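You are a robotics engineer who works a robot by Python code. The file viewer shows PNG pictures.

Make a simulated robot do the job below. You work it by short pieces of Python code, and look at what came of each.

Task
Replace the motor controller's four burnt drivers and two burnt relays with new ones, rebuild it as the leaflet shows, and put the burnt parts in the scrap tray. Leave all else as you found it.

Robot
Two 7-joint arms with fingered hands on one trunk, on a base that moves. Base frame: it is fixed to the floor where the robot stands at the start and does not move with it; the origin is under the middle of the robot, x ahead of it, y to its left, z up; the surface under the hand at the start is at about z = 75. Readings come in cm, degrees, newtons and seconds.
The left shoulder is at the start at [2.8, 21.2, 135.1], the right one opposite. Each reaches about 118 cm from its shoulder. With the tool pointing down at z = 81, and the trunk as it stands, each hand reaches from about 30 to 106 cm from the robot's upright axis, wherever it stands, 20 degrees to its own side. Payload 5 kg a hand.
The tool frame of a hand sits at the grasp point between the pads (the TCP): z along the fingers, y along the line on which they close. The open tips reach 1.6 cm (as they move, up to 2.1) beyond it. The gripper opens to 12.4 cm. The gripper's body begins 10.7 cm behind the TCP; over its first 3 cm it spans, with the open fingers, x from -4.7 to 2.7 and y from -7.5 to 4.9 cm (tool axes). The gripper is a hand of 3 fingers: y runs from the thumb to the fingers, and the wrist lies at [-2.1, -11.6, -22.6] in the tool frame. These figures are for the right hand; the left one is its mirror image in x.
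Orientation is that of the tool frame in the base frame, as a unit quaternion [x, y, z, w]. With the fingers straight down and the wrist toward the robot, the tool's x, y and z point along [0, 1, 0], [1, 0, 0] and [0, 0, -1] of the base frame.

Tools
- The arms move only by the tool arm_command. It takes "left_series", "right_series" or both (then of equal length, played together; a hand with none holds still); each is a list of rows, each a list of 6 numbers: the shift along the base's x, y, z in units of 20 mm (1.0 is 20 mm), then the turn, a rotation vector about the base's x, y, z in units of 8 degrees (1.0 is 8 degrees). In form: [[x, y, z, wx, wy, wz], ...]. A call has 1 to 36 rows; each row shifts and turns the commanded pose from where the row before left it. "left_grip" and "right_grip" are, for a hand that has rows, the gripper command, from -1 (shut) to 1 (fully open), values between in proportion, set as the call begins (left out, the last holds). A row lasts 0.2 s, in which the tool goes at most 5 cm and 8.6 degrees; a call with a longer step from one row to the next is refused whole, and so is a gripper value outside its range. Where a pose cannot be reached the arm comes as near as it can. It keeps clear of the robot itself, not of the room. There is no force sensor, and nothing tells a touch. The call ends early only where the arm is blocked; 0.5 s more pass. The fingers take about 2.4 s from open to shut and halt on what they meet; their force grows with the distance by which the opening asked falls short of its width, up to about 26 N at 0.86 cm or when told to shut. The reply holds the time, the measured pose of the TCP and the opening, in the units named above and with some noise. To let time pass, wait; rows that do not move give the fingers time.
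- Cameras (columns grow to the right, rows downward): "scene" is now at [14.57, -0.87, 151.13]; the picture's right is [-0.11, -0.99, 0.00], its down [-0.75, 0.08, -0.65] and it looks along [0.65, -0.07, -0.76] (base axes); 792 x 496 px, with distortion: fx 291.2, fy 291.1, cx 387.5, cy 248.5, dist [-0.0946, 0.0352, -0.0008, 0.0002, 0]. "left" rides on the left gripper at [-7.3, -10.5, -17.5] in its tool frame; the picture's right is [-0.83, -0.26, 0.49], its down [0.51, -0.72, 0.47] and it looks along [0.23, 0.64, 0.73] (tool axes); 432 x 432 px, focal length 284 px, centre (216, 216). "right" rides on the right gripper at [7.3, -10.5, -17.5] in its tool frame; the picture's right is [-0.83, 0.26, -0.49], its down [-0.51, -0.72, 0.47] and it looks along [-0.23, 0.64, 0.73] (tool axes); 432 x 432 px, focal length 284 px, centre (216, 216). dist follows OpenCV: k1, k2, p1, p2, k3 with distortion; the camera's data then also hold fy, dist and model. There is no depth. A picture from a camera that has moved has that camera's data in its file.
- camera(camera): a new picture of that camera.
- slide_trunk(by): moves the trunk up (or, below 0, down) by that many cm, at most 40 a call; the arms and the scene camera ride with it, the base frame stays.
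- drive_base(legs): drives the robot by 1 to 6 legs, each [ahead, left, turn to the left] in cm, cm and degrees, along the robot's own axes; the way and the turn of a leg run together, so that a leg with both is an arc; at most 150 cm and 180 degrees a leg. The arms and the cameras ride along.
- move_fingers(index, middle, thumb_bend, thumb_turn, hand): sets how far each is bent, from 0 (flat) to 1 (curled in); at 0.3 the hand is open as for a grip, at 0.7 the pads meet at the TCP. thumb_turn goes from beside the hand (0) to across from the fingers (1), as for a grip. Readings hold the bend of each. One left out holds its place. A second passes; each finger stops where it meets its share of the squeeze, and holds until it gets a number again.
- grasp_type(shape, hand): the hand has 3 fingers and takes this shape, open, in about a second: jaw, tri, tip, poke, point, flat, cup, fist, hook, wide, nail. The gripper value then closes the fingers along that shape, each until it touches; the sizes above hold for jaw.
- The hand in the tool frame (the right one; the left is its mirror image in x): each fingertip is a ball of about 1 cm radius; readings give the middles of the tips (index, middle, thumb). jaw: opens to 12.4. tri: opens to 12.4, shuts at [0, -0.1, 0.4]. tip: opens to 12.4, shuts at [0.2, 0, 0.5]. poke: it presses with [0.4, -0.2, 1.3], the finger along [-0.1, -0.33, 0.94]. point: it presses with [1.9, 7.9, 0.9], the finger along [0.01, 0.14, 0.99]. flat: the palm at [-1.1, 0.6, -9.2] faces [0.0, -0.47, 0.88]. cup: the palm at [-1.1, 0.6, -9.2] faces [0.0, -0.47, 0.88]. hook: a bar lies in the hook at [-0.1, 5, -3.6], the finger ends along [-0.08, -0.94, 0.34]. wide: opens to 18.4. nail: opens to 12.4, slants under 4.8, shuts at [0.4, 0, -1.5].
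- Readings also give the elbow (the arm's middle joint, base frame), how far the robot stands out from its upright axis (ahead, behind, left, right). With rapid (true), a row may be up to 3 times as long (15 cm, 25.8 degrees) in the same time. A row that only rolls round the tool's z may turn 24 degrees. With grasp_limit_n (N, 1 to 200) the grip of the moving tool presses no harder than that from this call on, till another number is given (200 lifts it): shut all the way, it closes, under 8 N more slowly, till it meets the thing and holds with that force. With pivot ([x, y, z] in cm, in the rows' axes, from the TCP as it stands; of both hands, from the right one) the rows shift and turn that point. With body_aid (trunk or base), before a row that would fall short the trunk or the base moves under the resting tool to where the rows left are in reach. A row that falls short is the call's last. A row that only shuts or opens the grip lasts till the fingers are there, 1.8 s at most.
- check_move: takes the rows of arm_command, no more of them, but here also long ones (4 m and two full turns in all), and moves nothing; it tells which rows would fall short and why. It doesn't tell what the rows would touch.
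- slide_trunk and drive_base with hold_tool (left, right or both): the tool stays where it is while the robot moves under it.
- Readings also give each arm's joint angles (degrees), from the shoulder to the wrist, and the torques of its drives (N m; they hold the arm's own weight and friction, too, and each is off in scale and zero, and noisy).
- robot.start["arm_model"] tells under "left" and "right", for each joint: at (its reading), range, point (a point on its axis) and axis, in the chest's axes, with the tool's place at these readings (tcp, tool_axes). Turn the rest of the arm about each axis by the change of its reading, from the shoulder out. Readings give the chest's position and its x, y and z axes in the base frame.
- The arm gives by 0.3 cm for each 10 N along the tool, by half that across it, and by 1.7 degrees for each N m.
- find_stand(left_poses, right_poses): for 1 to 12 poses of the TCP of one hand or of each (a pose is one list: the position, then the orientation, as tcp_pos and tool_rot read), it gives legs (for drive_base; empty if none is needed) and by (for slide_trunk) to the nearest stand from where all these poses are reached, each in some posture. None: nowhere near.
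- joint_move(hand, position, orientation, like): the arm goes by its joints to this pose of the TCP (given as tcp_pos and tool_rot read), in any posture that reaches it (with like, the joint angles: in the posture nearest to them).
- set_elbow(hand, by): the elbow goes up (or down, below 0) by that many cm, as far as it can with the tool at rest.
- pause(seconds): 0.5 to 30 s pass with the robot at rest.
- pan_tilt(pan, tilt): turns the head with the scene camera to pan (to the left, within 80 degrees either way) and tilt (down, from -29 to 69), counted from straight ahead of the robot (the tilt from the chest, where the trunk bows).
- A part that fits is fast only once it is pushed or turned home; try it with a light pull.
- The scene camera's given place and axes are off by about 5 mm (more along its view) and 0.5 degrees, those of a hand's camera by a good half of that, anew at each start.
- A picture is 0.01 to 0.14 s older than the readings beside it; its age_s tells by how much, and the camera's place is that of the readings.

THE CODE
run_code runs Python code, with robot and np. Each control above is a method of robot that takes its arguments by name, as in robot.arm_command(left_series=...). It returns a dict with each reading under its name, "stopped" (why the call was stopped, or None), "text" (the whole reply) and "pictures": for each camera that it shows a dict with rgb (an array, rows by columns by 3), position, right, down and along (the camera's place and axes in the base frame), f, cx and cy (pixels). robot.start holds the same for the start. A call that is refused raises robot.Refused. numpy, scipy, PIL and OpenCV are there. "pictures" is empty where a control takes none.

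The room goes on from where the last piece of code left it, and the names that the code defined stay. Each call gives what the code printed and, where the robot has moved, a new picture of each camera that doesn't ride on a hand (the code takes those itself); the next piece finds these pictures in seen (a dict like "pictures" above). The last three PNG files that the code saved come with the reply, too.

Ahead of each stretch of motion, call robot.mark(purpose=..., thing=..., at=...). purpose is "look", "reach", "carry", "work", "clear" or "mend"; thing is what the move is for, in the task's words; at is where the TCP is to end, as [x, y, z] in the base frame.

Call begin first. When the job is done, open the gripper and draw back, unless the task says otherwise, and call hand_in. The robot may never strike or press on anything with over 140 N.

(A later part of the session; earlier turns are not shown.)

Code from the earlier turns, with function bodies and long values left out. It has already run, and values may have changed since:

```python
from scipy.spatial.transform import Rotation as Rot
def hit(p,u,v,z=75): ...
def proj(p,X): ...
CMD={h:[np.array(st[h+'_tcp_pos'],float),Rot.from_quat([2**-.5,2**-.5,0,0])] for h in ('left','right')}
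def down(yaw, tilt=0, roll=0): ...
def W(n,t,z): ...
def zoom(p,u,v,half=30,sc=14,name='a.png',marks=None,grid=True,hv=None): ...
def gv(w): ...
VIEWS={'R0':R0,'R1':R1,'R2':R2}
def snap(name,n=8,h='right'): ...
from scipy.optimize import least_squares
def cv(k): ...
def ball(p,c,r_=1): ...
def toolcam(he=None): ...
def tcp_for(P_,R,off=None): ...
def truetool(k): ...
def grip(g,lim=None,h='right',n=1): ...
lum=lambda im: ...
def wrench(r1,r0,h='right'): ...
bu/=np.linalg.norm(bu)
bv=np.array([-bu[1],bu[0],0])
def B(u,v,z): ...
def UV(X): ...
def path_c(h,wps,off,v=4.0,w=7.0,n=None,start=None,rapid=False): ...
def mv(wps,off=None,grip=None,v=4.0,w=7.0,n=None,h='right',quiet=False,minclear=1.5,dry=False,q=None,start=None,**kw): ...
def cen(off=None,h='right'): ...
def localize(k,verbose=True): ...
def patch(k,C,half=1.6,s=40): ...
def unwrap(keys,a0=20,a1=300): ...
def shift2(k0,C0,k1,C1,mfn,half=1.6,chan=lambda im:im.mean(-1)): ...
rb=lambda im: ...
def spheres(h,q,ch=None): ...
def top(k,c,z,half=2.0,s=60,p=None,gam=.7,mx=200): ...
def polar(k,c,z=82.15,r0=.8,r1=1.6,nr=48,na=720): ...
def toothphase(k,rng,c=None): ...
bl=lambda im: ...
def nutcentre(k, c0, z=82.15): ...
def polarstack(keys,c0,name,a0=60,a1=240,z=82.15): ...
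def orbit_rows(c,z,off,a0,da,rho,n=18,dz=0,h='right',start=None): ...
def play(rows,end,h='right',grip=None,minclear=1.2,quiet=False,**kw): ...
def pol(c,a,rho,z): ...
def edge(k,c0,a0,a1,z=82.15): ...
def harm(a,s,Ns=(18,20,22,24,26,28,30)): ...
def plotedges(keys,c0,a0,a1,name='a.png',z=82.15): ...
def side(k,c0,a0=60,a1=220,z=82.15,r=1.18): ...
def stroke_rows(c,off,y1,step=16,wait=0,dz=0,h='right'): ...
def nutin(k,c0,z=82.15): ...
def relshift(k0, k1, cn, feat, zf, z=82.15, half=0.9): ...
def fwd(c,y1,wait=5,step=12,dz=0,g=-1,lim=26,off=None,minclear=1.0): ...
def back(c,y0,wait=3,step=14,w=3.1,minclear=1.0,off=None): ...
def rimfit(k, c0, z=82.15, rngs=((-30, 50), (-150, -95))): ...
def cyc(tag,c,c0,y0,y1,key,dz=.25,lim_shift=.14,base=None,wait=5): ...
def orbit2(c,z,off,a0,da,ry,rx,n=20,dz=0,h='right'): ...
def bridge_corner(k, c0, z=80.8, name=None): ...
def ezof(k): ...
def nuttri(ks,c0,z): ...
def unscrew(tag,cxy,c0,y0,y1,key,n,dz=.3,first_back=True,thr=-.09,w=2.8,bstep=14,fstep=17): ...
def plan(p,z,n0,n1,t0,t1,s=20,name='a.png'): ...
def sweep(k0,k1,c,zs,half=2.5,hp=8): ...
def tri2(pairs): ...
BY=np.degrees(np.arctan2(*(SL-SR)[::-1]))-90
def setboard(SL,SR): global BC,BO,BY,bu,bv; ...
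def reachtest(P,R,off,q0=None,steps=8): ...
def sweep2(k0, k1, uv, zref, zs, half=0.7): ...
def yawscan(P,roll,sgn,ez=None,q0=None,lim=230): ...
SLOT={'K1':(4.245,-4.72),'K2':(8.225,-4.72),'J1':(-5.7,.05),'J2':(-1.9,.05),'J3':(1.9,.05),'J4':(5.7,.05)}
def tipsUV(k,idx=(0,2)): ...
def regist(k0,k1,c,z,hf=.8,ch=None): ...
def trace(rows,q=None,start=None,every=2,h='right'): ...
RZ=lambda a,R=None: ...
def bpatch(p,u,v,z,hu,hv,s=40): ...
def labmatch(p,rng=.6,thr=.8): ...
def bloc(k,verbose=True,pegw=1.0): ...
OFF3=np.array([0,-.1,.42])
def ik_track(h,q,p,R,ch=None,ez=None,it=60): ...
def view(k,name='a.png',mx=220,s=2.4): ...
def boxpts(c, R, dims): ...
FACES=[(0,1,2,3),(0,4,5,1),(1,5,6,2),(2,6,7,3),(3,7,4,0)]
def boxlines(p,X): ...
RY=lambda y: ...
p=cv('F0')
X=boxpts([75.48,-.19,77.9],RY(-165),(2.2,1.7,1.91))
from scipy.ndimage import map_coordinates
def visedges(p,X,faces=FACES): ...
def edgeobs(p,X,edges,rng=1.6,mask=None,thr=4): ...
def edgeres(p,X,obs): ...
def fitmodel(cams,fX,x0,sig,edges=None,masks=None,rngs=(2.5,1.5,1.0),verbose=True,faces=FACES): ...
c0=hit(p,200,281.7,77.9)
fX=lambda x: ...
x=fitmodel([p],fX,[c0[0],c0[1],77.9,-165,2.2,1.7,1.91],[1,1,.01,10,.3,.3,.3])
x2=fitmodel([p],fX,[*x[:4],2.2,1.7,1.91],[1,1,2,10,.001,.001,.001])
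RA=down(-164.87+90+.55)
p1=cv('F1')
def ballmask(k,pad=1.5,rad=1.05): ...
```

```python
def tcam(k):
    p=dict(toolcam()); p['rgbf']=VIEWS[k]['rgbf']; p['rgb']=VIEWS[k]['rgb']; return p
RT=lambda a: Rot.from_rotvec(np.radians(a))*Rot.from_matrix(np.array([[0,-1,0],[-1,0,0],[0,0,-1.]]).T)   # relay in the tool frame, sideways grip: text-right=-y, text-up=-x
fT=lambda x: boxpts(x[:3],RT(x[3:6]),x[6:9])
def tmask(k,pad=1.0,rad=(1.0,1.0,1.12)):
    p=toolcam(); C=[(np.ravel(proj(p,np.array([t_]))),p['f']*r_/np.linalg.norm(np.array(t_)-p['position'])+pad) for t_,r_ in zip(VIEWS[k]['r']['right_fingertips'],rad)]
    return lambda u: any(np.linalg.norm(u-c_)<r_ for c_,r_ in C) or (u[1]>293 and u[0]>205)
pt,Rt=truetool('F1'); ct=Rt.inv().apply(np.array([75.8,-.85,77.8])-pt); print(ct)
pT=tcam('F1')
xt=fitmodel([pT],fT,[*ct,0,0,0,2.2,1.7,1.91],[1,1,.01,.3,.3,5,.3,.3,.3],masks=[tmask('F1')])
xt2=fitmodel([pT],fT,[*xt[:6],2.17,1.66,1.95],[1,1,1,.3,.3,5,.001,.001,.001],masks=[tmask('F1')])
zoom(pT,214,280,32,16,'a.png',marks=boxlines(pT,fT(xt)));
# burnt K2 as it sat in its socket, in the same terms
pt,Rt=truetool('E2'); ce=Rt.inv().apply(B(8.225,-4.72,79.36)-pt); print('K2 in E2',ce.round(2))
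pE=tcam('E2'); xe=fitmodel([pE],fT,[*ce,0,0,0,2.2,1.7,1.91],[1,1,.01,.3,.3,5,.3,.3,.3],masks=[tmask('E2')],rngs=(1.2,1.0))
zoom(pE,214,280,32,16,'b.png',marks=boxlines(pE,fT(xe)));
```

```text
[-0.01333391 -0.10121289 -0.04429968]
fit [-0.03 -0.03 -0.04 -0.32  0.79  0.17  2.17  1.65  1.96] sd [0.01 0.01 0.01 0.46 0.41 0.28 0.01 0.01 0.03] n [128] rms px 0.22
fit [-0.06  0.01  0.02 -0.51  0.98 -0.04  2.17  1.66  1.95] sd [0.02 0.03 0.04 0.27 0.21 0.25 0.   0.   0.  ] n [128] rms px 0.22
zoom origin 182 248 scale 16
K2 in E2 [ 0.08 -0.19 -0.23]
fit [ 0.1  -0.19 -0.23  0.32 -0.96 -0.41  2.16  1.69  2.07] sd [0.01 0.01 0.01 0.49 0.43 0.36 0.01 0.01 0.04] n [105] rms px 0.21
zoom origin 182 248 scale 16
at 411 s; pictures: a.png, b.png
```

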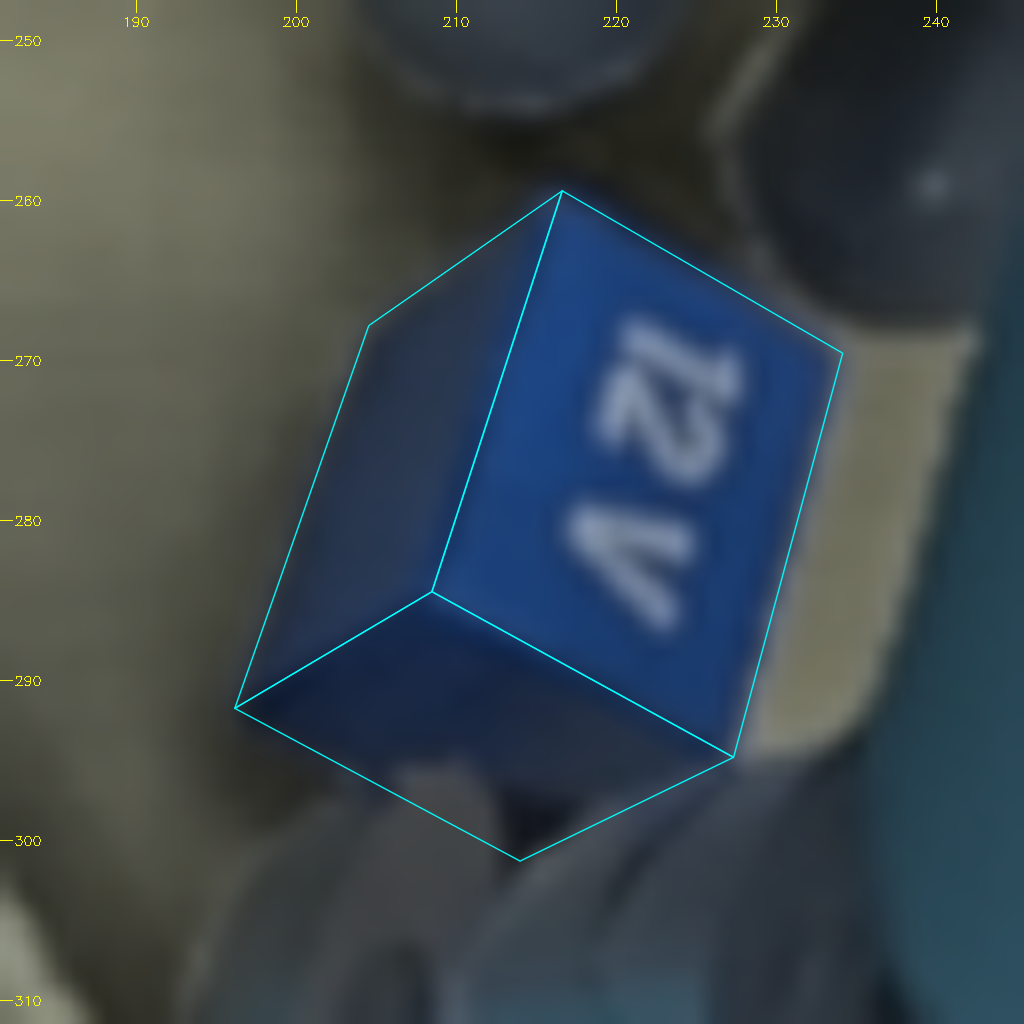

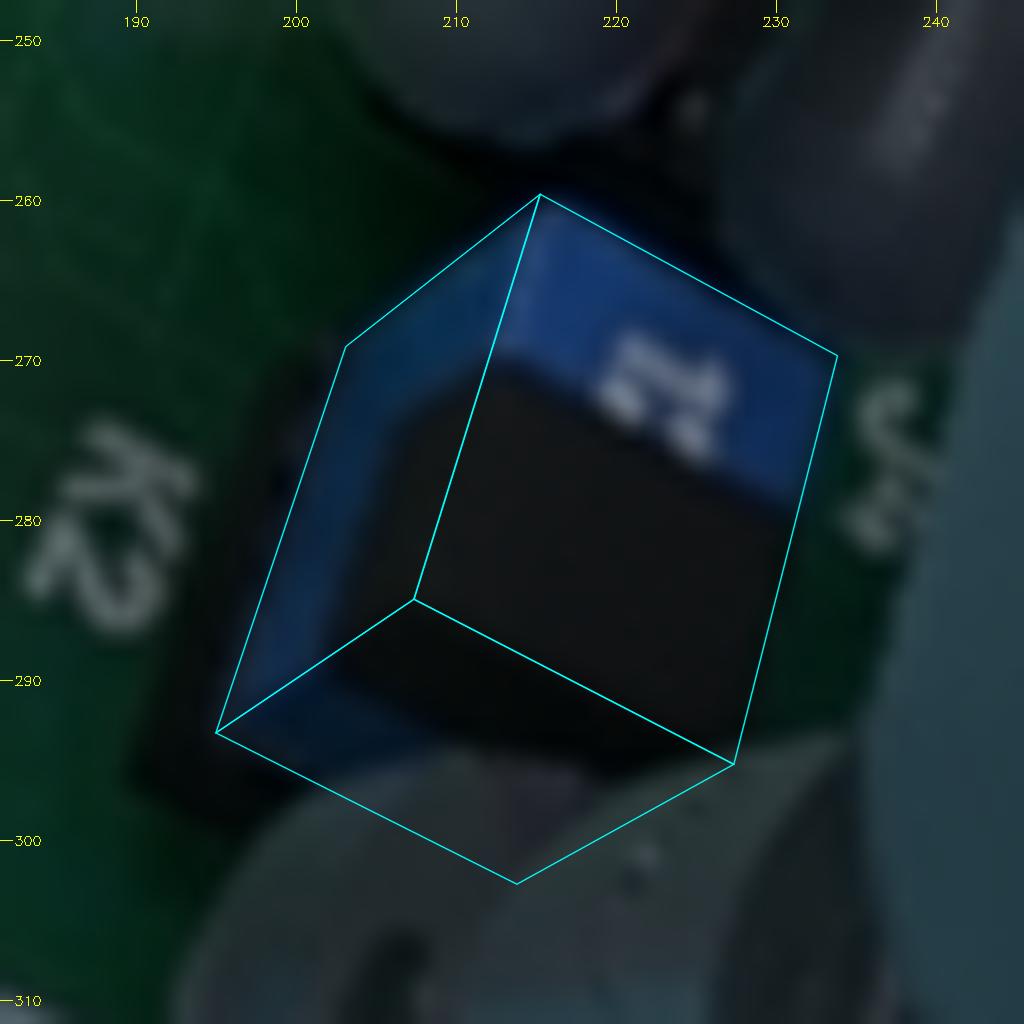

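```python
r=grip(-1,10)
snap('F2',6); pT=tcam('F2')
xt=fitmodel([pT],fT,[*xt2[:6],2.17,1.66,1.95],[1,1,.01,3,3,5,.001,.001,.001],masks=[tmask('F2')])
zoom(pT,214,280,32,16,'a.png',marks=boxlines(pT,fT(xt)));
```

```text
grip 412.8 1.37 [[1.32, 1.63, 0.53], [-1.08, 1.41, 0.36], [-0.13, -1.83, 0.29]] [75.84, -0.95, 77.51] None
fit [ -0.12   0.11   0.02   0.58   0.13 -15.29   2.17   1.66   1.95] sd [0.01 0.03 0.01 2.6  0.51 1.39 0.   0.   0.  ] n [49] rms px 0.25
zoom origin 182 248 scale 16
at 413 s; pictures: scene, a.png
```

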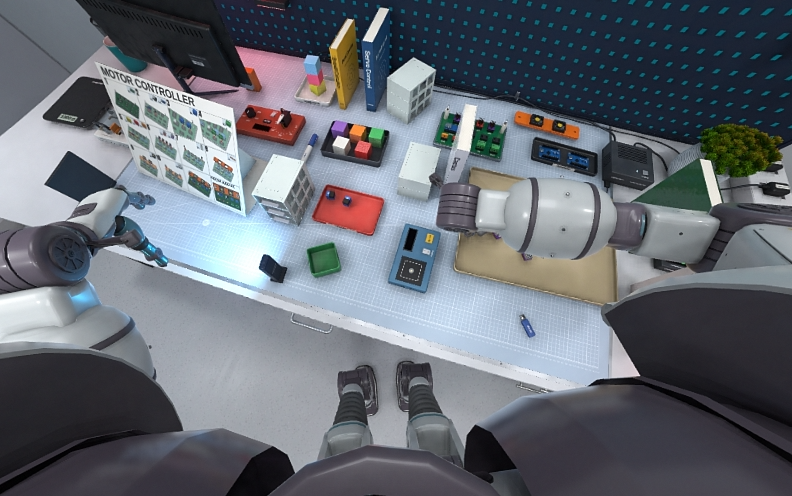

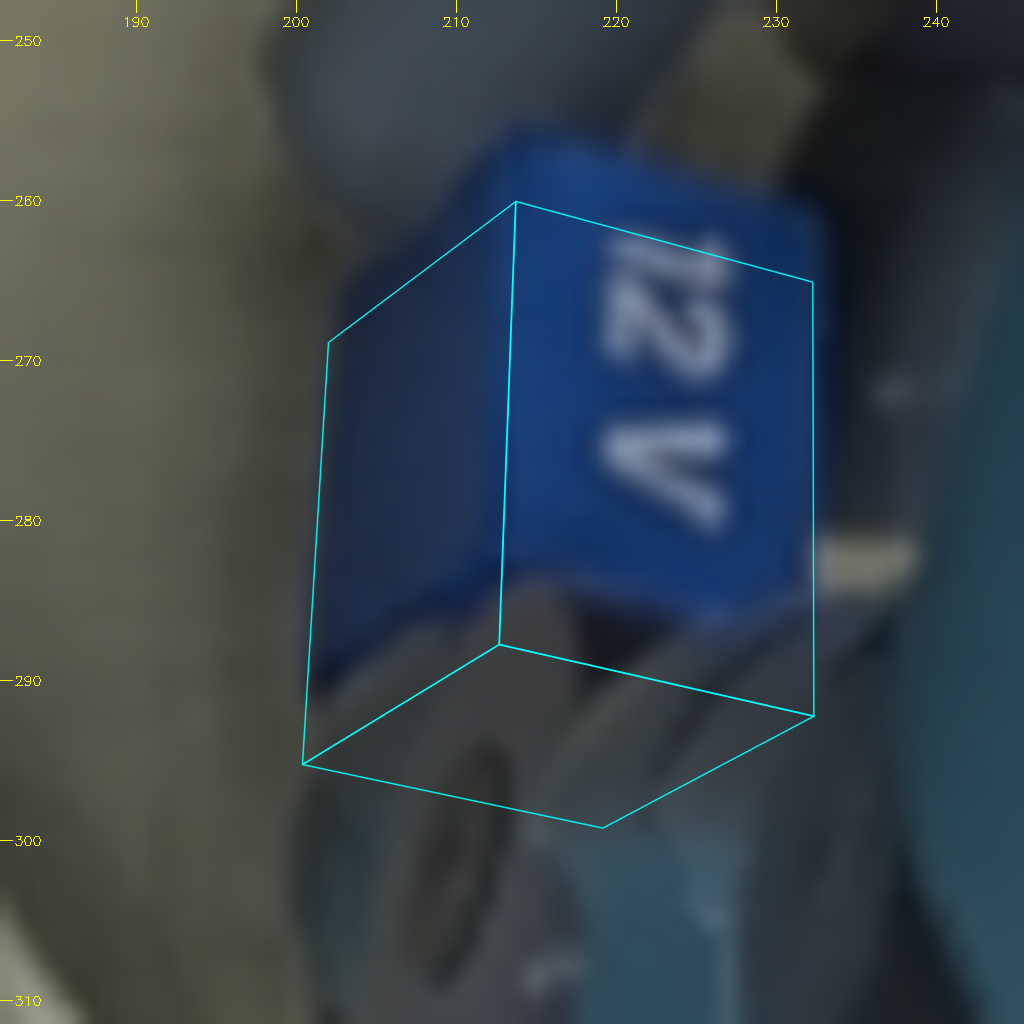

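```python
def m2(u): return (u[1]>282.5 and u[0]>205) or u[1]>288.5
xt=fitmodel([pT],fT,[-.1,.45,0.02,0,0,-15,2.17,1.66,1.95],[1,1,.01,3,3,5,.001,.001,.001],masks=[m2])
zoom(pT,214,275,32,16,'a.png',marks=boxlines(pT,fT(xt))+[ball(toolcam(),np.array(t_)) for t_ in r['right_fingertips']]);
def tipsrel(x,r):
    return [RT(x[3:6]).inv().apply(np.array(t_)-x[:3]).round(2) for t_ in r['right_fingertips']]
print(tipsrel(xt,r)); print(r['text'])
```

```text
fit [  0.     0.51   0.01   4.27  -1.37 -13.78   2.17   1.66   1.95] sd [0.01 0.02 0.02 1.26 0.4  0.68 0.   0.   0.  ] n [90] rms px 0.41
zoom origin 182 243 scale 16
[array([-1.44, -1.02, -0.4 ]), array([-0.64,  1.26, -0.32]), array([ 2.27, -0.44, -0.45])]
t: 412.8
left_tcp_pos: [74.79, 73.03, 95.02]
left_tool_rot: [0.572, 0.817, 0.058, 0.038]
left_grip_width: 12.39
left_shape: jaw
left_bend: [0.3, 0.3, 0.3, 0.97]
left_fingertips: [[-0.93, 7.04, 0.42], [1.61, 7.2, 0.47], [-0.05, -7.18, 0.25]]
left_joint angles: [-6.1, 18.7, 30.3, 140.0, 21.2, -82.9, 12.4]
left_joint torques: [3.02, 14.02, 8.48, 14.85, 0.02, 1.77, -0.22]
left_elbow: [23.05, 65.05, 91.6]
right_tcp_pos: [75.84, -0.95, 77.51]
right_tool_rot: [0.991, 0.131, -0.001, 0.0]
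right_grip_width: 1.37
right_shape: tri
right_bend: [0.64, 0.68, 0.65, 1.0]
right_fingertips: [[1.32, 1.63, 0.53], [-1.08, 1.41, 0.36], [-0.13, -1.83, 0.29]]
right_joint angles: [50.8, 53.3, -80.6, 123.8, 24.9, -110.8, 144.9]
right_joint torques: [18.67, 15.02, 13.12, 9.39, -0.68, -1.43, 0.37]
right_elbow: [54.92, -30.42, 110.36]
right joints allow a turn about the tool's z of: [20.0, -130.0]
trunk travel left (down, up): [-53.4, 2.9]
robot x, y, heading: [32.56, 27.18, 0.1]
stands out: [50.6, 26.0, 51.6, 65.5]
chest position: [33.66, 26.95, 135.61]
chest axes: [[0.9724, 0.0, -0.2333], [0.0, 1.0, 0.0], [0.2333, 0.0, 0.9724]]
head pan, tilt: [-5.9, 68.8]
at 413 s; pictures: a.png
```

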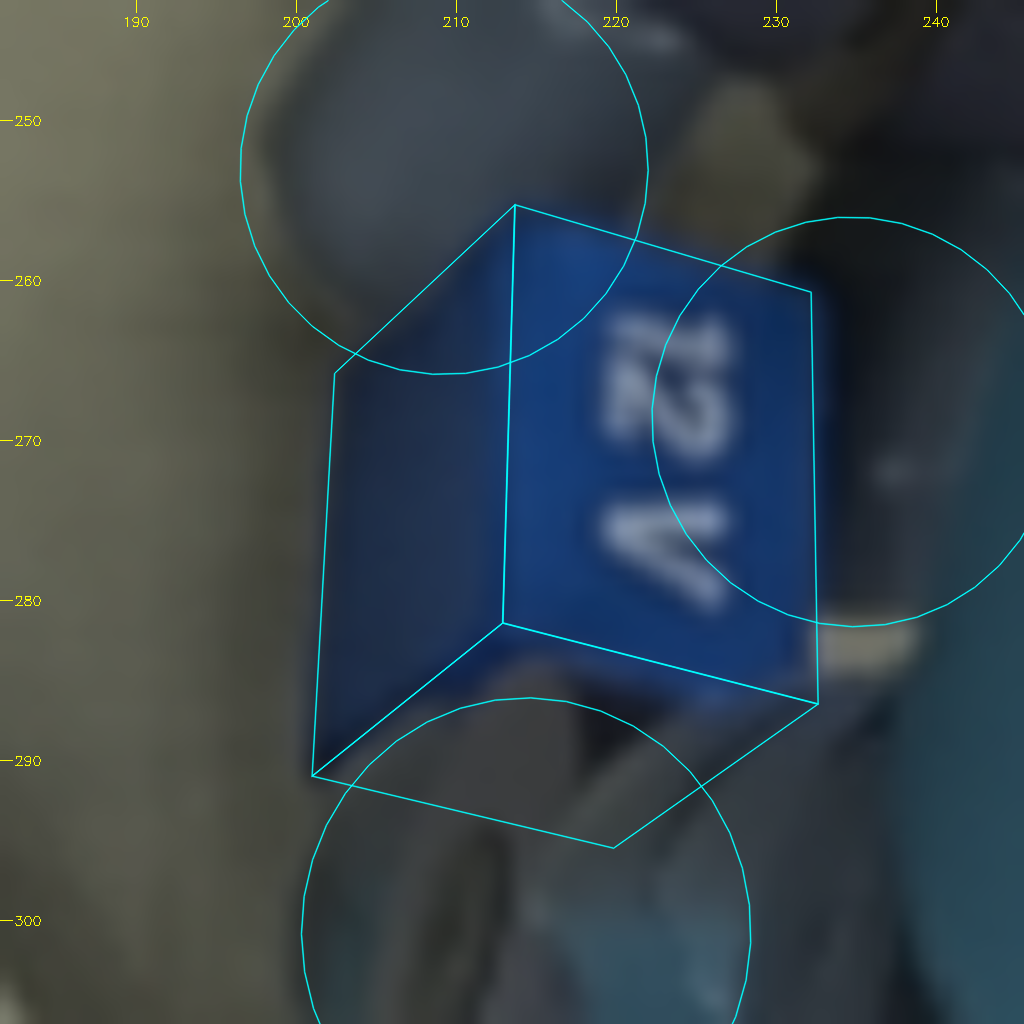

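```python
c=cen(OFF3)
wps=[(c+[0,0,3],RA),(W(72,25,84),down(-50)),(W(82,22,86),down(-5)),(W(97,24.5,85.5),down(42)),(B(8.225,-4.72,81.6),down(BY+90.3-14))]
q,e=mv(wps,OFF3,v=4.4,dry=True)
rows,end=path_c('right',wps,OFF3,4.4,7.0); trace(rows,every=2);
```

```text
sim rows 21 min clear (5.0, 'book', 14) at 0 ikerr 0.0 limit margin [91. 67. 54.  9. 48.  3. 26.] end q [ 76.  57. -85.  71. 116. -43. -59.] elbow [ 68.8  -6.8 121.9]
0 [70.6 27.8 80.1] -74 q [  55   55  -83  126   28 -112  146] elbow [ 63.6  -7.5 112.5] (5.0, 'book', 14) 0.0
2 [71.1 26.8 83.1] -63 q [  55   60  -83  131   23 -108  135] elbow [ 62.8 -10.5 115.1] (7.3, 'book', 14) 0.0
4 [72.1 24.9 84.5] -49 q [ 57  66 -85 134  19 -97 123] elbow [ 61.2 -14.4 119.3] (9.4, 'book', 14) 0.0
6 [74.2 23.5 85.4] -36 q [ 59  73 -86 135  16 -84 111] elbow [ 59.4 -17.5 123. ] (10.4, 'book', 17) 0.0
8 [77.5 22.5 86.1] -22 q [ 62  77 -87 132  17 -69  97] elbow [ 57.7 -19.6 126.1] (10.8, 'book', 17) 0.0
10 [81.2 22.1 86.4] -8 q [ 64  80 -87 127  22 -54  81] elbow [ 56.9 -20.5 127.8] (11.2, 'book', 18) 0.0
12 [84.7 22.2 86.4] 5 q [ 68  80 -87 120  31 -42  62] elbow [ 57.2 -20.5 128.4] (10.5, 'book', 18) 0.0
14 [88.6 22.8 86.3] 19 q [ 73  78 -90 112  50 -32  35] elbow [ 58.8 -19.3 128.3] (9.3, 'book', 21) 0.0
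16 [93.2 23.7 86.1] 32 q [ 78  74 -93 102  78 -28  -2] elbow [ 61.7 -16.8 127.8] (8.1, 'book', 21) 0.0
18 [98.9 25.  85.4] 45 q [ 78  66 -89  87 104 -35 -38] elbow [ 65.4 -12.7 125.6] (8.8, 'book', 18) 0.0
20 [104.3  26.5  82. ] 53 q [ 76  57 -85  71 116 -43 -59] elbow [ 68.8  -6.8 121.9] (10.1, 'btray', 20) 0.0
at 413 s; pictures: none, as the robot has not moved
```

```python
robot.mark(purpose='carry',thing='new relay to socket K2',at=tcp_for(B(8.225,-4.72,78.85),down(BY+76),OFF3).round(1).tolist())
wps[-1]=(B(8.225,-4.72,81.0),down(BY+90.3-14))
wps.insert(4,(B(8.225,-5.5,83),down(BY+90.3-14)))
r=mv(wps,OFF3,v=4.4,grip=-1,grasp_limit_n=16)
snap('F3',8); bloc('F3'); pT=tcam('F3'); print(r['right_fingertips'])
zoom(pT,210,280,40,13,'a.png',marks=boxlines(pT,fT(xt)));
```

```text
sim rows 21 min clear (5.0, 'book', 14) at 0 ikerr 0.0 limit margin [91. 67. 54.  9. 48.  3. 26.] end q [ 75.  57. -85.  70. 116. -42. -60.] elbow [ 68.9  -6.6 121.5]
right t 417.6 tcp [106.5, -14.91, 81.51] err [-0.01  0.18  0.09] [-0.3 -0.3 -0.5] w 0.97 elbow [60.91, -32.28, 121.32] q [73.9, 57.2, -83.1, 71.3, 113.3, -42.1, -57.8]
   tips [1.27, 1.85, 0.58] [0.02, -1.64, 0.3] tq [30.57, 16.37, 17.96, 1.79, 1.02, 0.12, 0.52]
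F3 labels 10 rms px 0.09 tcp uv [ 8.16 -4.81 81.63] true-cmd uvz [ 0.03 -0.12  0.21] rot [-0.4  -0.12 -0.4 ]
[[1.27, 1.85, 0.58], [-1.29, 1.08, 0.42], [0.02, -1.64, 0.3]]
zoom origin 170 240 scale 13
at 418 s; pictures: scene, a.png
```

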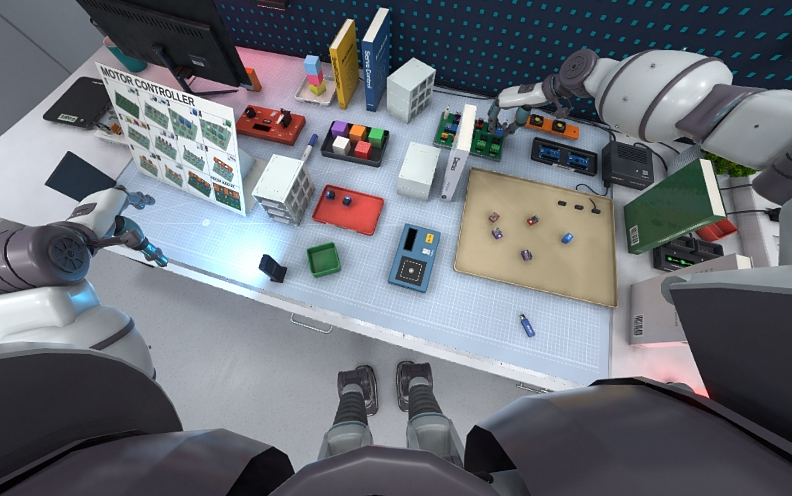

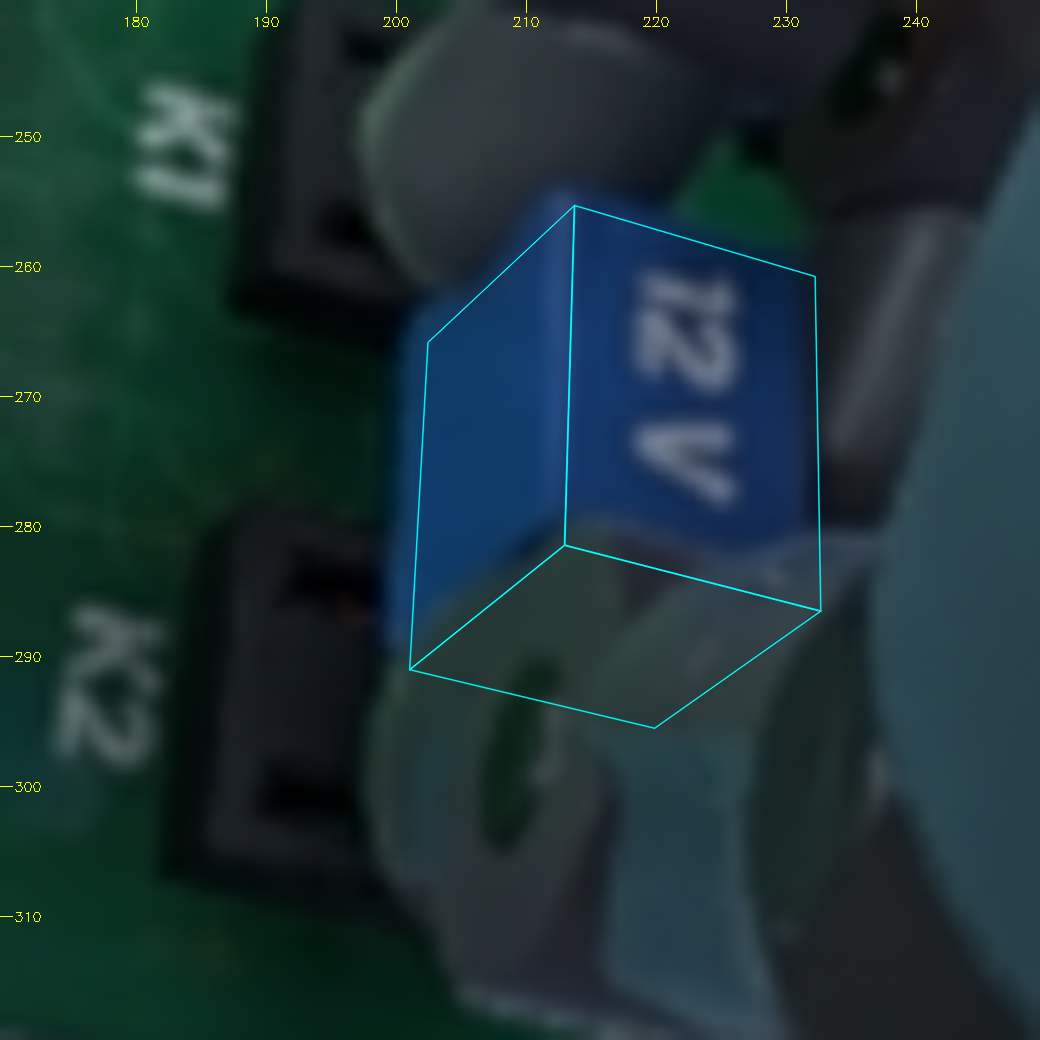

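```python
DIM=(2.18,1.67,1.95)
pF1=tcam('F1'); xF1=np.array([-.03,-.03,-.04,-.3,.6,.1])
gx,gy=np.meshgrid(np.arange(-.85,.86,.035),np.arange(-.5,.51,.035)); TG=np.stack([gx.ravel(),gy.ravel(),0*gx.ravel()],1)
def sampl(img,uv): return map_coordinates(img,[uv[:,1],uv[:,0]],order=3,mode='nearest')
def gray(p): return p['rgbf'][...,0]*.6+p['rgbf'][...,1]*.4
xx=fitmodel([pF1],lambda x:boxpts(x[:3],RT(x[3:6]),DIM),xF1,[1,1,.001,.3,.3,5],masks=[tmask('F1')]); xF1=xx
TT=sampl(gray(pF1),proj(pF1,xF1[:3]+RT(xF1[3:6]).apply(TG)))
def fitrelay(k,x0,sig,mask,RTf=RT,p=None,verbose=True,tw=1.0):
    p=p or tcam(k); x0=np.array(x0,float); x=x0.copy(); sig=np.array(sig,float); g=gray(p); fX=lambda x:boxpts(x[:3],RTf(x[3:6]),DIM)
    for rng in (2.2,1.4,1.0):
        O=edgeobs(p,fX(x),visedges(p,fX(x)),rng,mask)
        uv=proj(p,x[:3]+RTf(x[3:6]).apply(TG)); ok=np.array([not mask(u) for u in uv])
        def res(x):
            v_=sampl(g,proj(p,x[:3]+RTf(x[3:6]).apply(TG[ok]))); A=np.stack([TT[ok],np.ones(ok.sum()),TG[ok,0],TG[ok,1]],1); co=np.linalg.lstsq(A,v_,rcond=None)[0]
            return np.concatenate([edgeres(p,fX(x),O)/.3,(v_-A@co)/v_.std()*tw*3,(x-x0)/sig])
        s=least_squares(res,x,loss='soft_l1',diff_step=None,x_scale=[.05,.05,.05,1,1,1]); x=s.x
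    if verbose: print(k,'fit',x.round(2),'sd',np.sqrt(np.diag(np.linalg.inv(s.jac.T@s.jac))).round(2),'n',len(O),'edge rms',(.3*np.sqrt((s.fun[:len(O)]**2).mean())).round(2),'tex',np.sqrt((s.fun[len(O):-6]**2).mean()).round(2))
    return x
def m3(u): return (u[1]>278.5 and u[0]>206) or (u[1]>287-(u[0]-200)*.9) or (u[0]>229 and u[1]>262)
for z0,sz in ((0,.001),(-.3,.001),(0,1)):
    x3=fitrelay('F3',[0.05-z0*.42,.55+z0*.6,z0,3,0,-14],[1,1,sz,10,10,5],m3); print('   tips',tipsrel(x3,r))
x2_=fitrelay('F2',[0.0,.5,0,3,0,-14],[1,1,1,10,10,5],m2)
x0_=fitrelay('F1',xF1,[1,1,1,10,10,5],tmask('F1'))
pg=dict(pT); pg['rgb']=(255*np.clip(pT['rgbf']/150,0,1)**.7).astype(np.uint8)
zoom(pg,214,275,32,16,'a.png',marks=boxlines(pT,boxpts(x3[:3],RT(x3[3:6]),DIM)));
```

```text
fit [-0.03 -0.03 -0.04 -0.33  0.73  0.14] sd [0.   0.   0.   0.23 0.19 0.24] n [128] rms px 0.24
F3 fit [  0.11   0.57   0.     3.16   1.47 -14.43] sd [0.   0.   0.   0.07 0.06 0.11] n 55 edge rms 0.45 tex 0.44
   tips [array([-1.56, -0.79, -0.53]), array([-0.16,  1.49, -0.36]), array([ 2.15, -0.46, -0.43])]
F3 fit [  0.23   0.38  -0.3    2.91   0.24 -14.6 ] sd [0.   0.   0.   0.06 0.25 0.09] n 43 edge rms 0.28 tex 0.45
   tips [array([-1.73, -0.63, -0.8 ]), array([-0.33,  1.66, -0.69]), array([ 1.97, -0.3 , -0.7 ])]
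F3 fit [  0.1    0.57   0.01   3.13   1.74 -14.42] sd [0.   0.   0.   0.05 0.27 0.09] n 55 edge rms 0.44 tex 0.45
   tips [array([-1.55, -0.79, -0.53]), array([-0.16,  1.49, -0.35]), array([ 2.15, -0.46, -0.42])]
F2 fit [ -0.     0.49   0.02   2.53  -1.91 -13.3 ] sd [0.   0.   0.   0.02 0.06 0.05] n 87 edge rms 0.39 tex 0.42
F1 fit [-0.04 -0.02 -0.01 -0.42  0.82  0.08] sd [0.   0.   0.   0.01 0.01 0.01] n 127 edge rms 0.23 tex 0.02
zoom origin 182 243 scale 16
at 418 s; pictures: a.png
```

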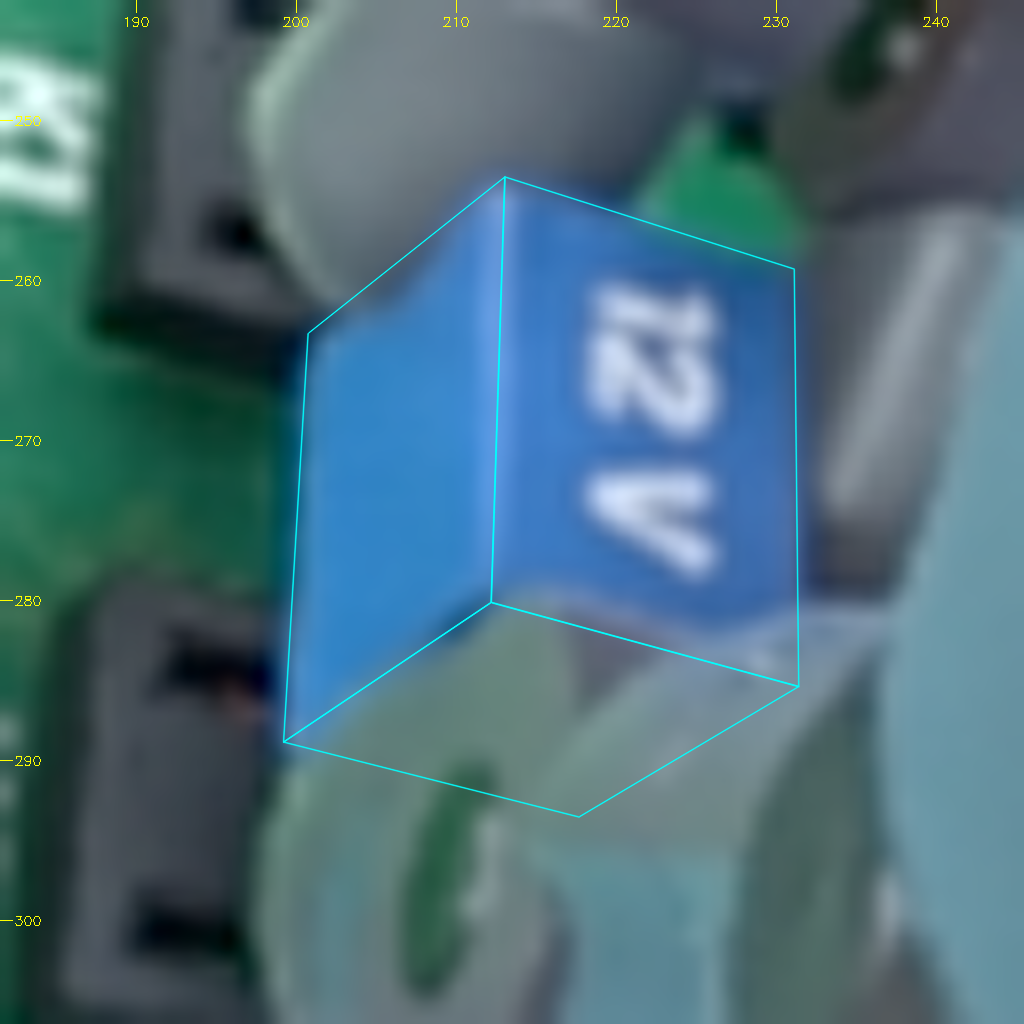

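```python
RB=RY(BY)
def goal(k,ct,Rt_,top,Rw=None):
    # ct,Rt_: the part's reference point and axes in the tool frame; top: where that point is to be. Gives the commanded TCP pose.
    Rw=RB if Rw is None else Rw
    R=Rw*Rt_.inv(); p=np.array(top)-R.apply(ct); pt,Rt=truetool(k); pc,Rc=VIEWS[k]['cmd']
    Re=Rt*Rc.inv(); Rc2=Re.inv()*R
    return p-(pt-pc),Rc2
def where(k,ct,Rt_):
    pt,Rt=truetool(k); Rr=RB.inv()*Rt*Rt_
    print('   part at uvz',UV(pt+Rt.apply(ct)).round(2),'rot about u,v,z',np.degrees(Rr.as_rotvec()).round(1)); return UV(pt+Rt.apply(ct))
z0=-.12; ct=np.array([.105-z0*.42,.57+z0*.62,z0]); Rr=RT([3.3,.3,-14.5])
where('F3',ct,Rr)
Z0=(0,0,0)
pg_,Rg=goal('F3',ct,Rr,B(8.225,-4.72,79.36+1.05))
r=mv([(pg_,Rg)],Z0,v=.5)
snap('F4',8); bloc('F4'); where('F4',ct,Rr); rF=r
def showrel(k,ct,Rr,slot='K2',name='a.png',u=208,v=278,half=34,sc=15):
    p=cv(k); pg=dict(p); pg['rgb']=(255*np.clip(p['rgbf']/150,0,1)**.6).astype(np.uint8); pt,Rt=truetool(k)
    X=boxpts(pt+Rt.apply(ct),Rt*Rr,DIM); S=boxpts(B(*SLOT[slot][:2],77.45),RB,(2.18,1.67,1))
    return zoom(pg,u,v,half,sc,name,marks=boxlines(p,X)+[proj(p,S[[0,1,2,3,0]])])
showrel('F4',ct,Rr);
```

```text
part at uvz [ 7.64 -4.85 81.75] rot about u,v,z [-0.4 -3.6  0.4]
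sim rows 5 min clear (8.0, 'btray', 20) at 4 ikerr 0.0 limit margin [ 97.  80.  65.  66.  44.  72. 106.] end q [ 70.  57. -79.  68. 120. -42. -66.] elbow [ 67.9  -7.  119.6]
right t 419.0 tcp [106.29, -15.51, 79.99] err [-0.11  0.16 -0.06] [-0.2 -0.3 -0.5] w 0.97 elbow [59.99, -32.31, 119.43] q [70.0, 57.1, -79.4, 69.1, 118.7, -41.2, -64.4]
   tips [1.27, 1.85, 0.58] [0.02, -1.64, 0.3] tq [29.82, 17.54, 17.81, 2.45, 1.19, 0.05, 0.43]
F4 labels 10 rms px 0.08 tcp uv [ 8.76 -4.7  80.08] true-cmd uvz [ 0.05 -0.13  0.02] rot [-0.37 -0.06 -0.41]
   part at uvz [ 8.25 -4.73 80.23] rot about u,v,z [-0.1  0.  -0. ]
zoom origin 174 244 scale 15
at 419 s; pictures: scene, a.png
```

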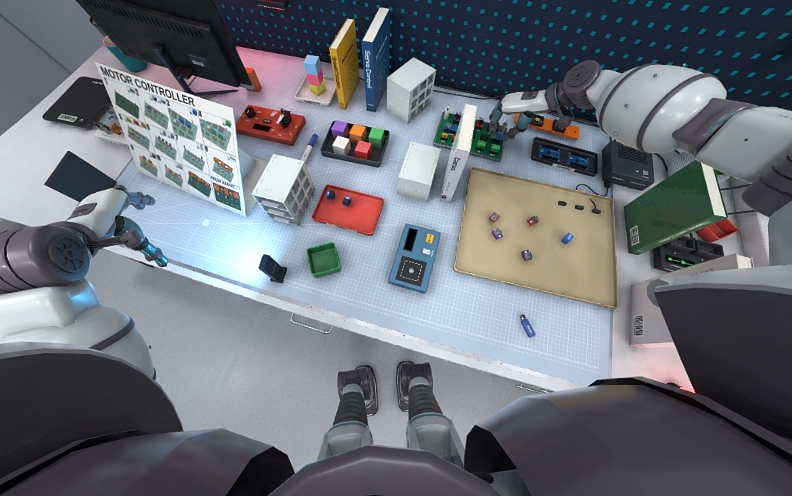

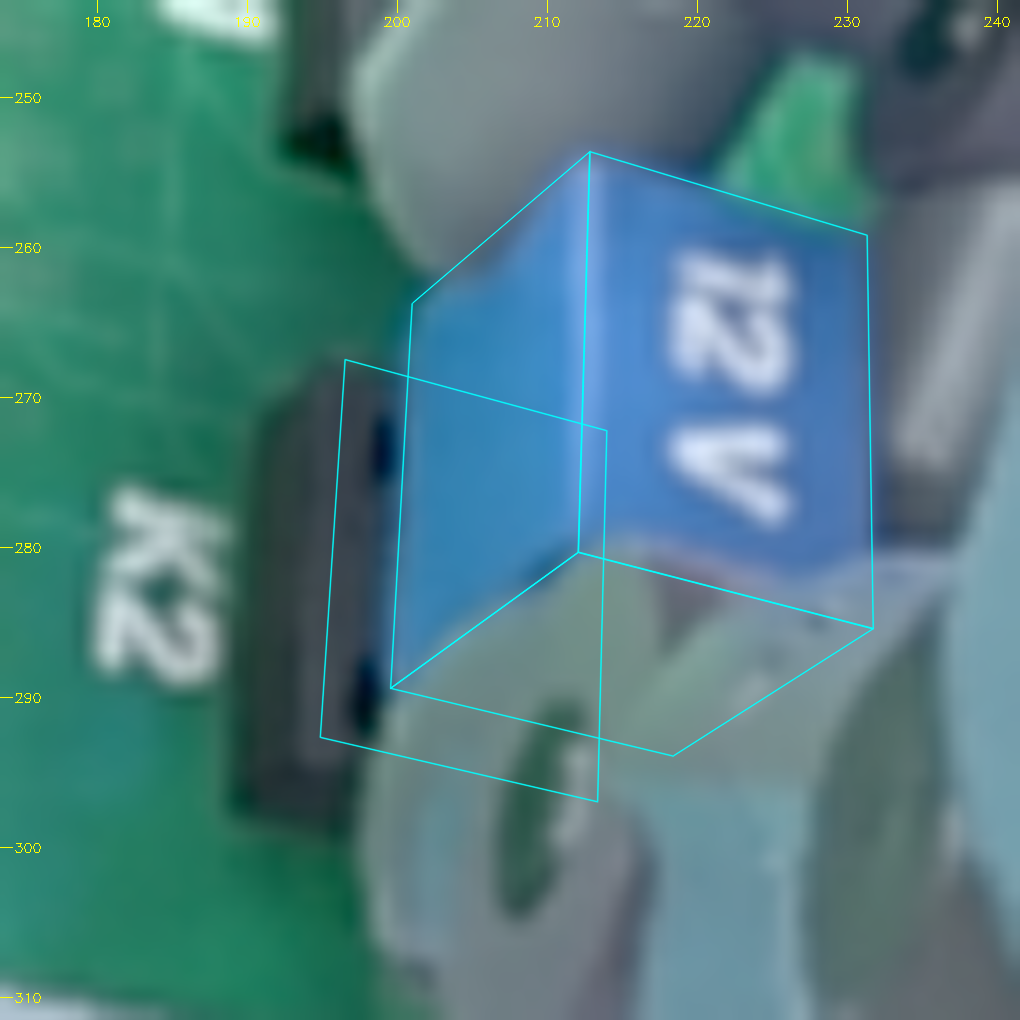

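```python
robot.mark(purpose='work',thing='plug the new relay into socket K2',at=(CMD['right'][0]-[0,0,.9]).round(1).tolist())
def dUV(du,dv_,dz): return bu*du+bv*dv_+np.array([0,0,dz])
r=mv([(CMD['right'][0]+dUV(-.025,.01,-.42),None)],Z0,n=3)
snap('F5',8); bloc('F5'); where('F5',ct,Rr); print(wrench(r,rF)[0],r['right_fingertips'])
x5=fitrelay('F5',x3,[1,1,.001,10,10,5],m3)
showrel('F5',ct,Rr);
```

```text
sim rows 3 min clear (7.7, 'btray', 20) at 2 ikerr 0.0 limit margin [100.  79.  68.  66.  44.  73. 106.] end q [ 70.  56. -79.  68. 120. -42. -66.] elbow [ 67.9  -6.8 119.3]
right t 420.1 tcp [106.41, -15.43, 79.74] err [-0.01  0.22  0.11] [-0.1 -0.2 -0.5] w 1.05 elbow [60.23, -32.38, 119.43] q [69.7, 56.7, -79.2, 68.5, 118.9, -41.2, -64.9]
   tips [1.33, 1.83, 0.66] [0.02, -1.64, 0.3] tq [30.53, 19.11, 17.95, 1.91, 1.13, 0.04, 0.25]
F5 labels 10 rms px 0.09 tcp uv [ 8.64 -4.61 79.71] true-cmd uvz [-0.04 -0.05  0.08] rot [-0.37 -0.1  -0.36]
   part at uvz [ 8.13 -4.64 79.86] rot about u,v,z [-0.  0.  0.]
[-0.74 -1.83  0.97  0.31 -0.22  0.2 ] [[1.33, 1.83, 0.66], [-1.29, 1.08, 0.42], [0.02, -1.64, 0.3]]
F5 fit [  0.14   0.58   0.01   2.88   0.33 -14.31] sd [0.   0.   0.   0.06 0.26 0.08] n 59 edge rms 0.42 tex 0.41
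zoom origin 174 244 scale 15
at 420 s; pictures: scene, a.png
```

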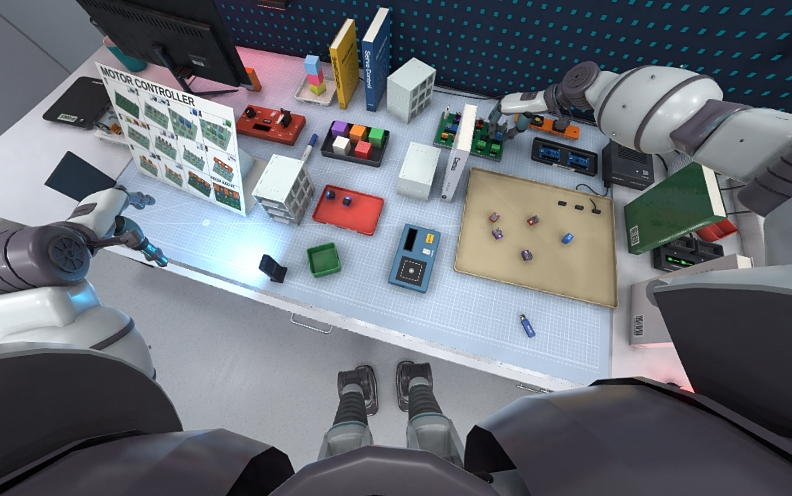

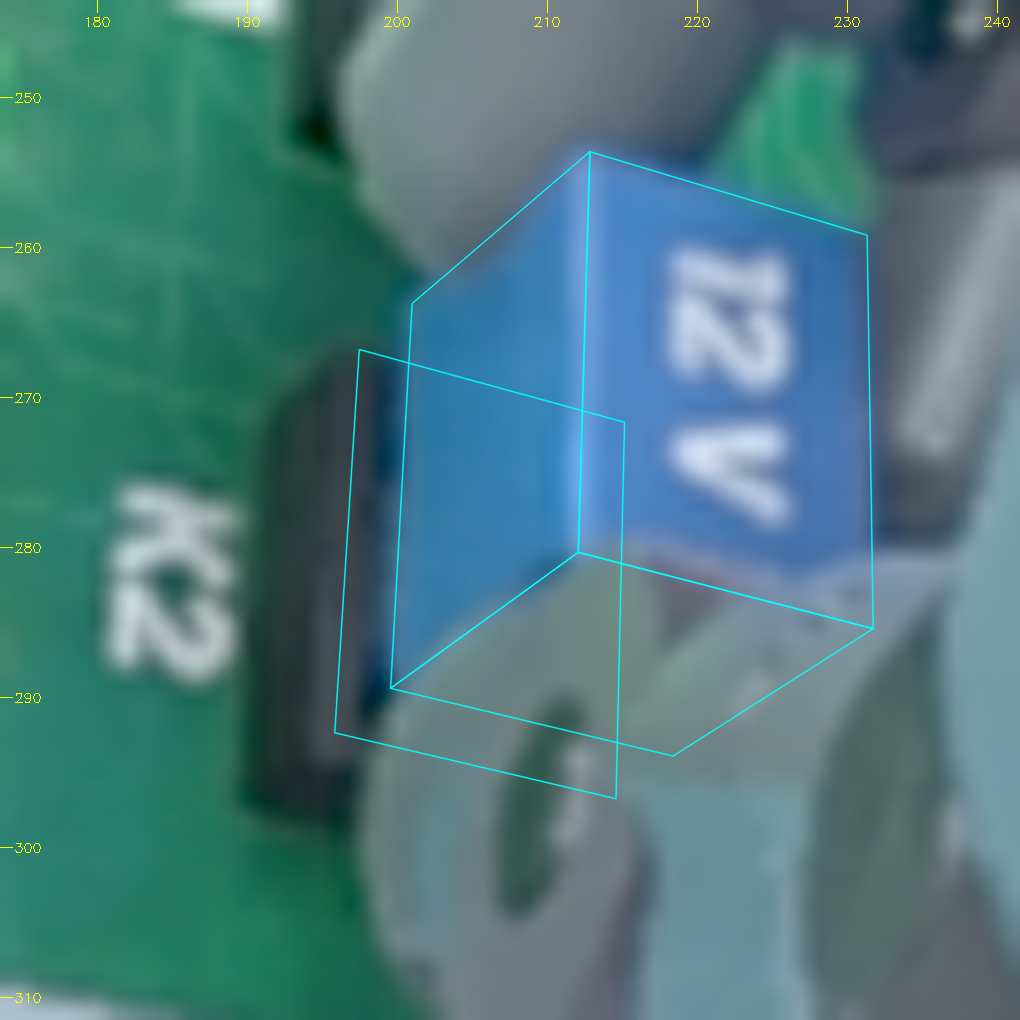

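```python
r=mv([(CMD['right'][0]+dUV(-.03,.03,-.42),None)],Z0,n=3)
snap('F6',8); bloc('F6'); where('F6',ct,Rr); print(wrench(r,rF)[0],r['right_fingertips'])
x6=fitrelay('F6',x5,[1,1,.001,10,10,5],m3)
showrel('F6',ct,Rr);
```

```text
sim rows 3 min clear (7.5, 'btray', 20) at 2 ikerr 0.0 limit margin [101.  79.  68.  65.  44.  73. 105.] end q [ 69.  56. -79.  67. 120. -42. -67.] elbow [ 67.9  -6.6 119.1]
right t 421.1 tcp [106.53, -15.36, 79.32] err [0.07 0.28 0.11] [-0.2 -0.3 -0.5] w 1.06 elbow [60.41, -32.19, 119.26] q [69.4, 56.5, -79.0, 68.2, 118.9, -41.1, -65.1]
   tips [1.33, 1.83, 0.66] [0.02, -1.64, 0.3] tq [27.87, 16.98, 16.07, 1.51, 0.95, -0.11, 0.19]
F6 labels 10 rms px 0.09 tcp uv [ 8.65 -4.63 79.49] true-cmd uvz [-0.   -0.1   0.28] rot [-0.38 -0.14 -0.4 ]
   part at uvz [ 8.14 -4.66 79.64] rot about u,v,z [ 0.  0. -0.]
[ 2.82 -1.62 -4.8   0.74  0.36  0.68] [[1.33, 1.83, 0.66], [-1.29, 1.08, 0.42], [0.02, -1.64, 0.3]]
F6 fit [  0.14   0.6    0.01   2.87  -0.78 -14.74] sd [0.   0.   0.   0.05 0.26 0.08] n 62 edge rms 0.52 tex 0.42
zoom origin 174 244 scale 15
at 421 s; pictures: scene, a.png
```

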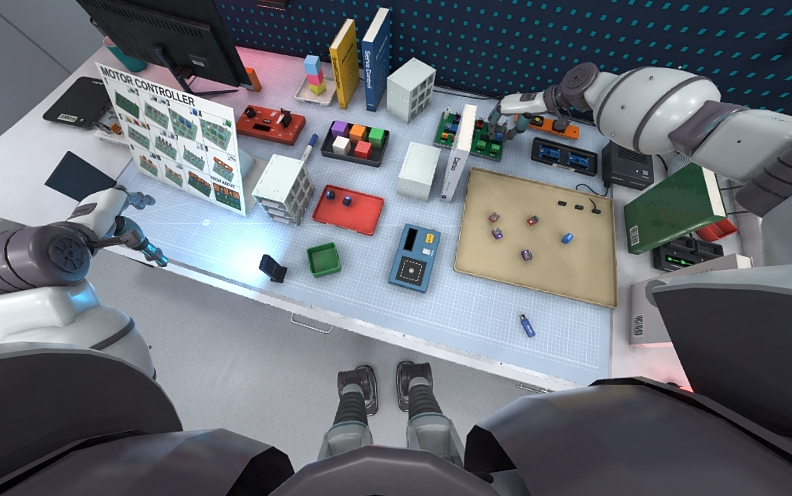

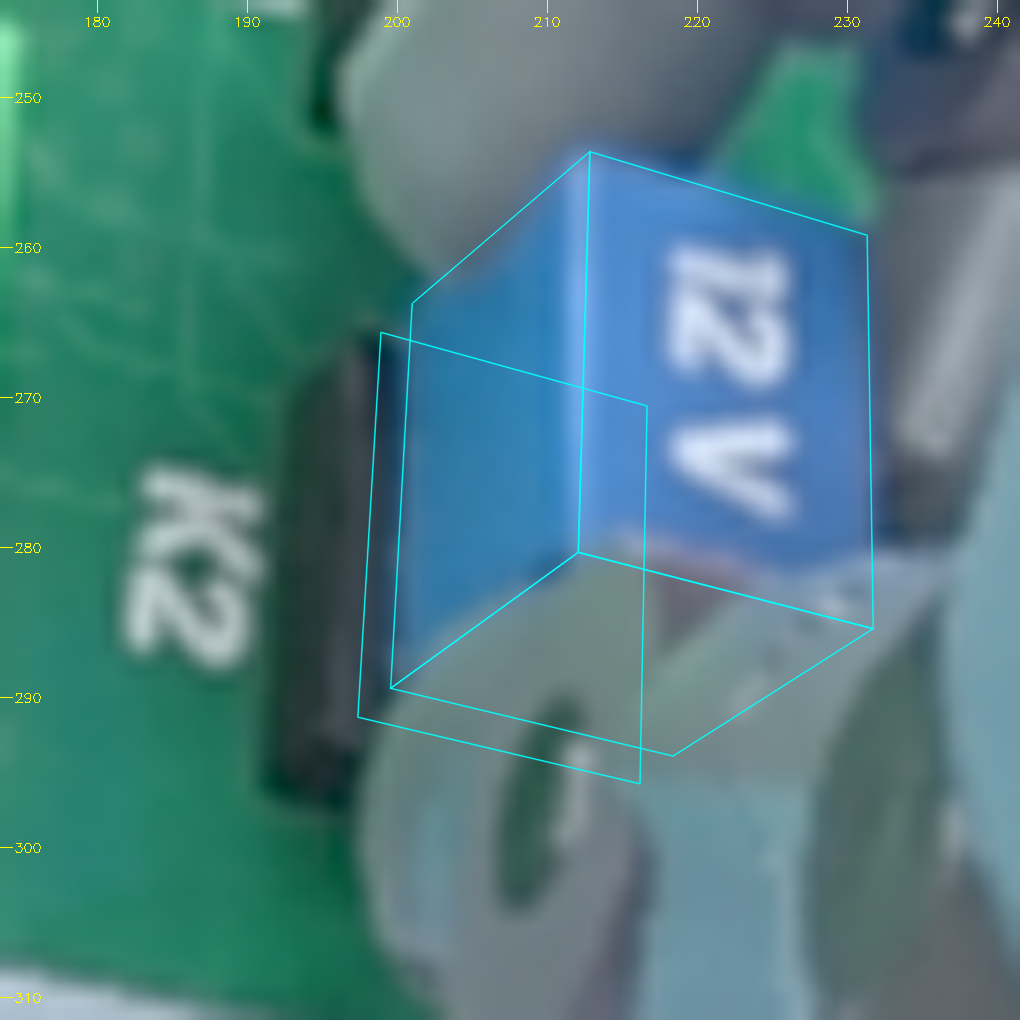

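```python
r=mv([(CMD['right'][0]+dUV(0,0,-.55),None)],Z0,n=4,grip=-1,grasp_limit_n=22)
snap('F7',8); bloc('F7'); where('F7',ct,Rr); print(wrench(r,rF)[0],r['right_fingertips'])
x7=fitrelay('F7',x6,[1,1,.001,10,10,5],m3)
showrel('F7',ct,Rr);
```

```text
sim rows 4 min clear (7.2, 'btray', 20) at 2 ikerr 0.0 limit margin [101.  79.  68.  64.  44.  73. 105.] end q [ 69.  56. -78.  66. 120. -42. -67.] elbow [ 67.9  -6.4 118.7]
right t 422.2 tcp [106.4, -15.42, 79.14] err [-0.06  0.22  0.48] [-0.2 -0.  -0.7] w 0.98 elbow [60.51, -31.99, 119.3] q [70.1, 56.2, -80.5, 67.5, 120.3, -40.9, -65.7]
   tips [1.35, 1.72, 0.63] [0.02, -1.64, 0.3] tq [24.97, 15.75, 12.27, 1.22, 0.09, -0.21, 0.24]
F7 labels 10 rms px 0.09 tcp uv [ 8.68 -4.61 79.28] true-cmd uvz [ 0.02 -0.07  0.62] rot [-0.23  0.1  -0.63]
   part at uvz [ 8.16 -4.63 79.43] rot about u,v,z [-0.3  0.1 -0.2]
[ 2.77  0.32 -9.66 -0.38  0.61  0.21] [[1.35, 1.72, 0.63], [-1.31, 0.95, 0.4], [0.02, -1.64, 0.3]]
F7 fit [  0.19   0.66   0.01   2.62  -2.14 -16.21] sd [0.   0.   0.   0.05 0.06 0.09] n 61 edge rms 0.42 tex 0.39
zoom origin 174 244 scale 15
at 422 s; pictures: scene, a.png
```

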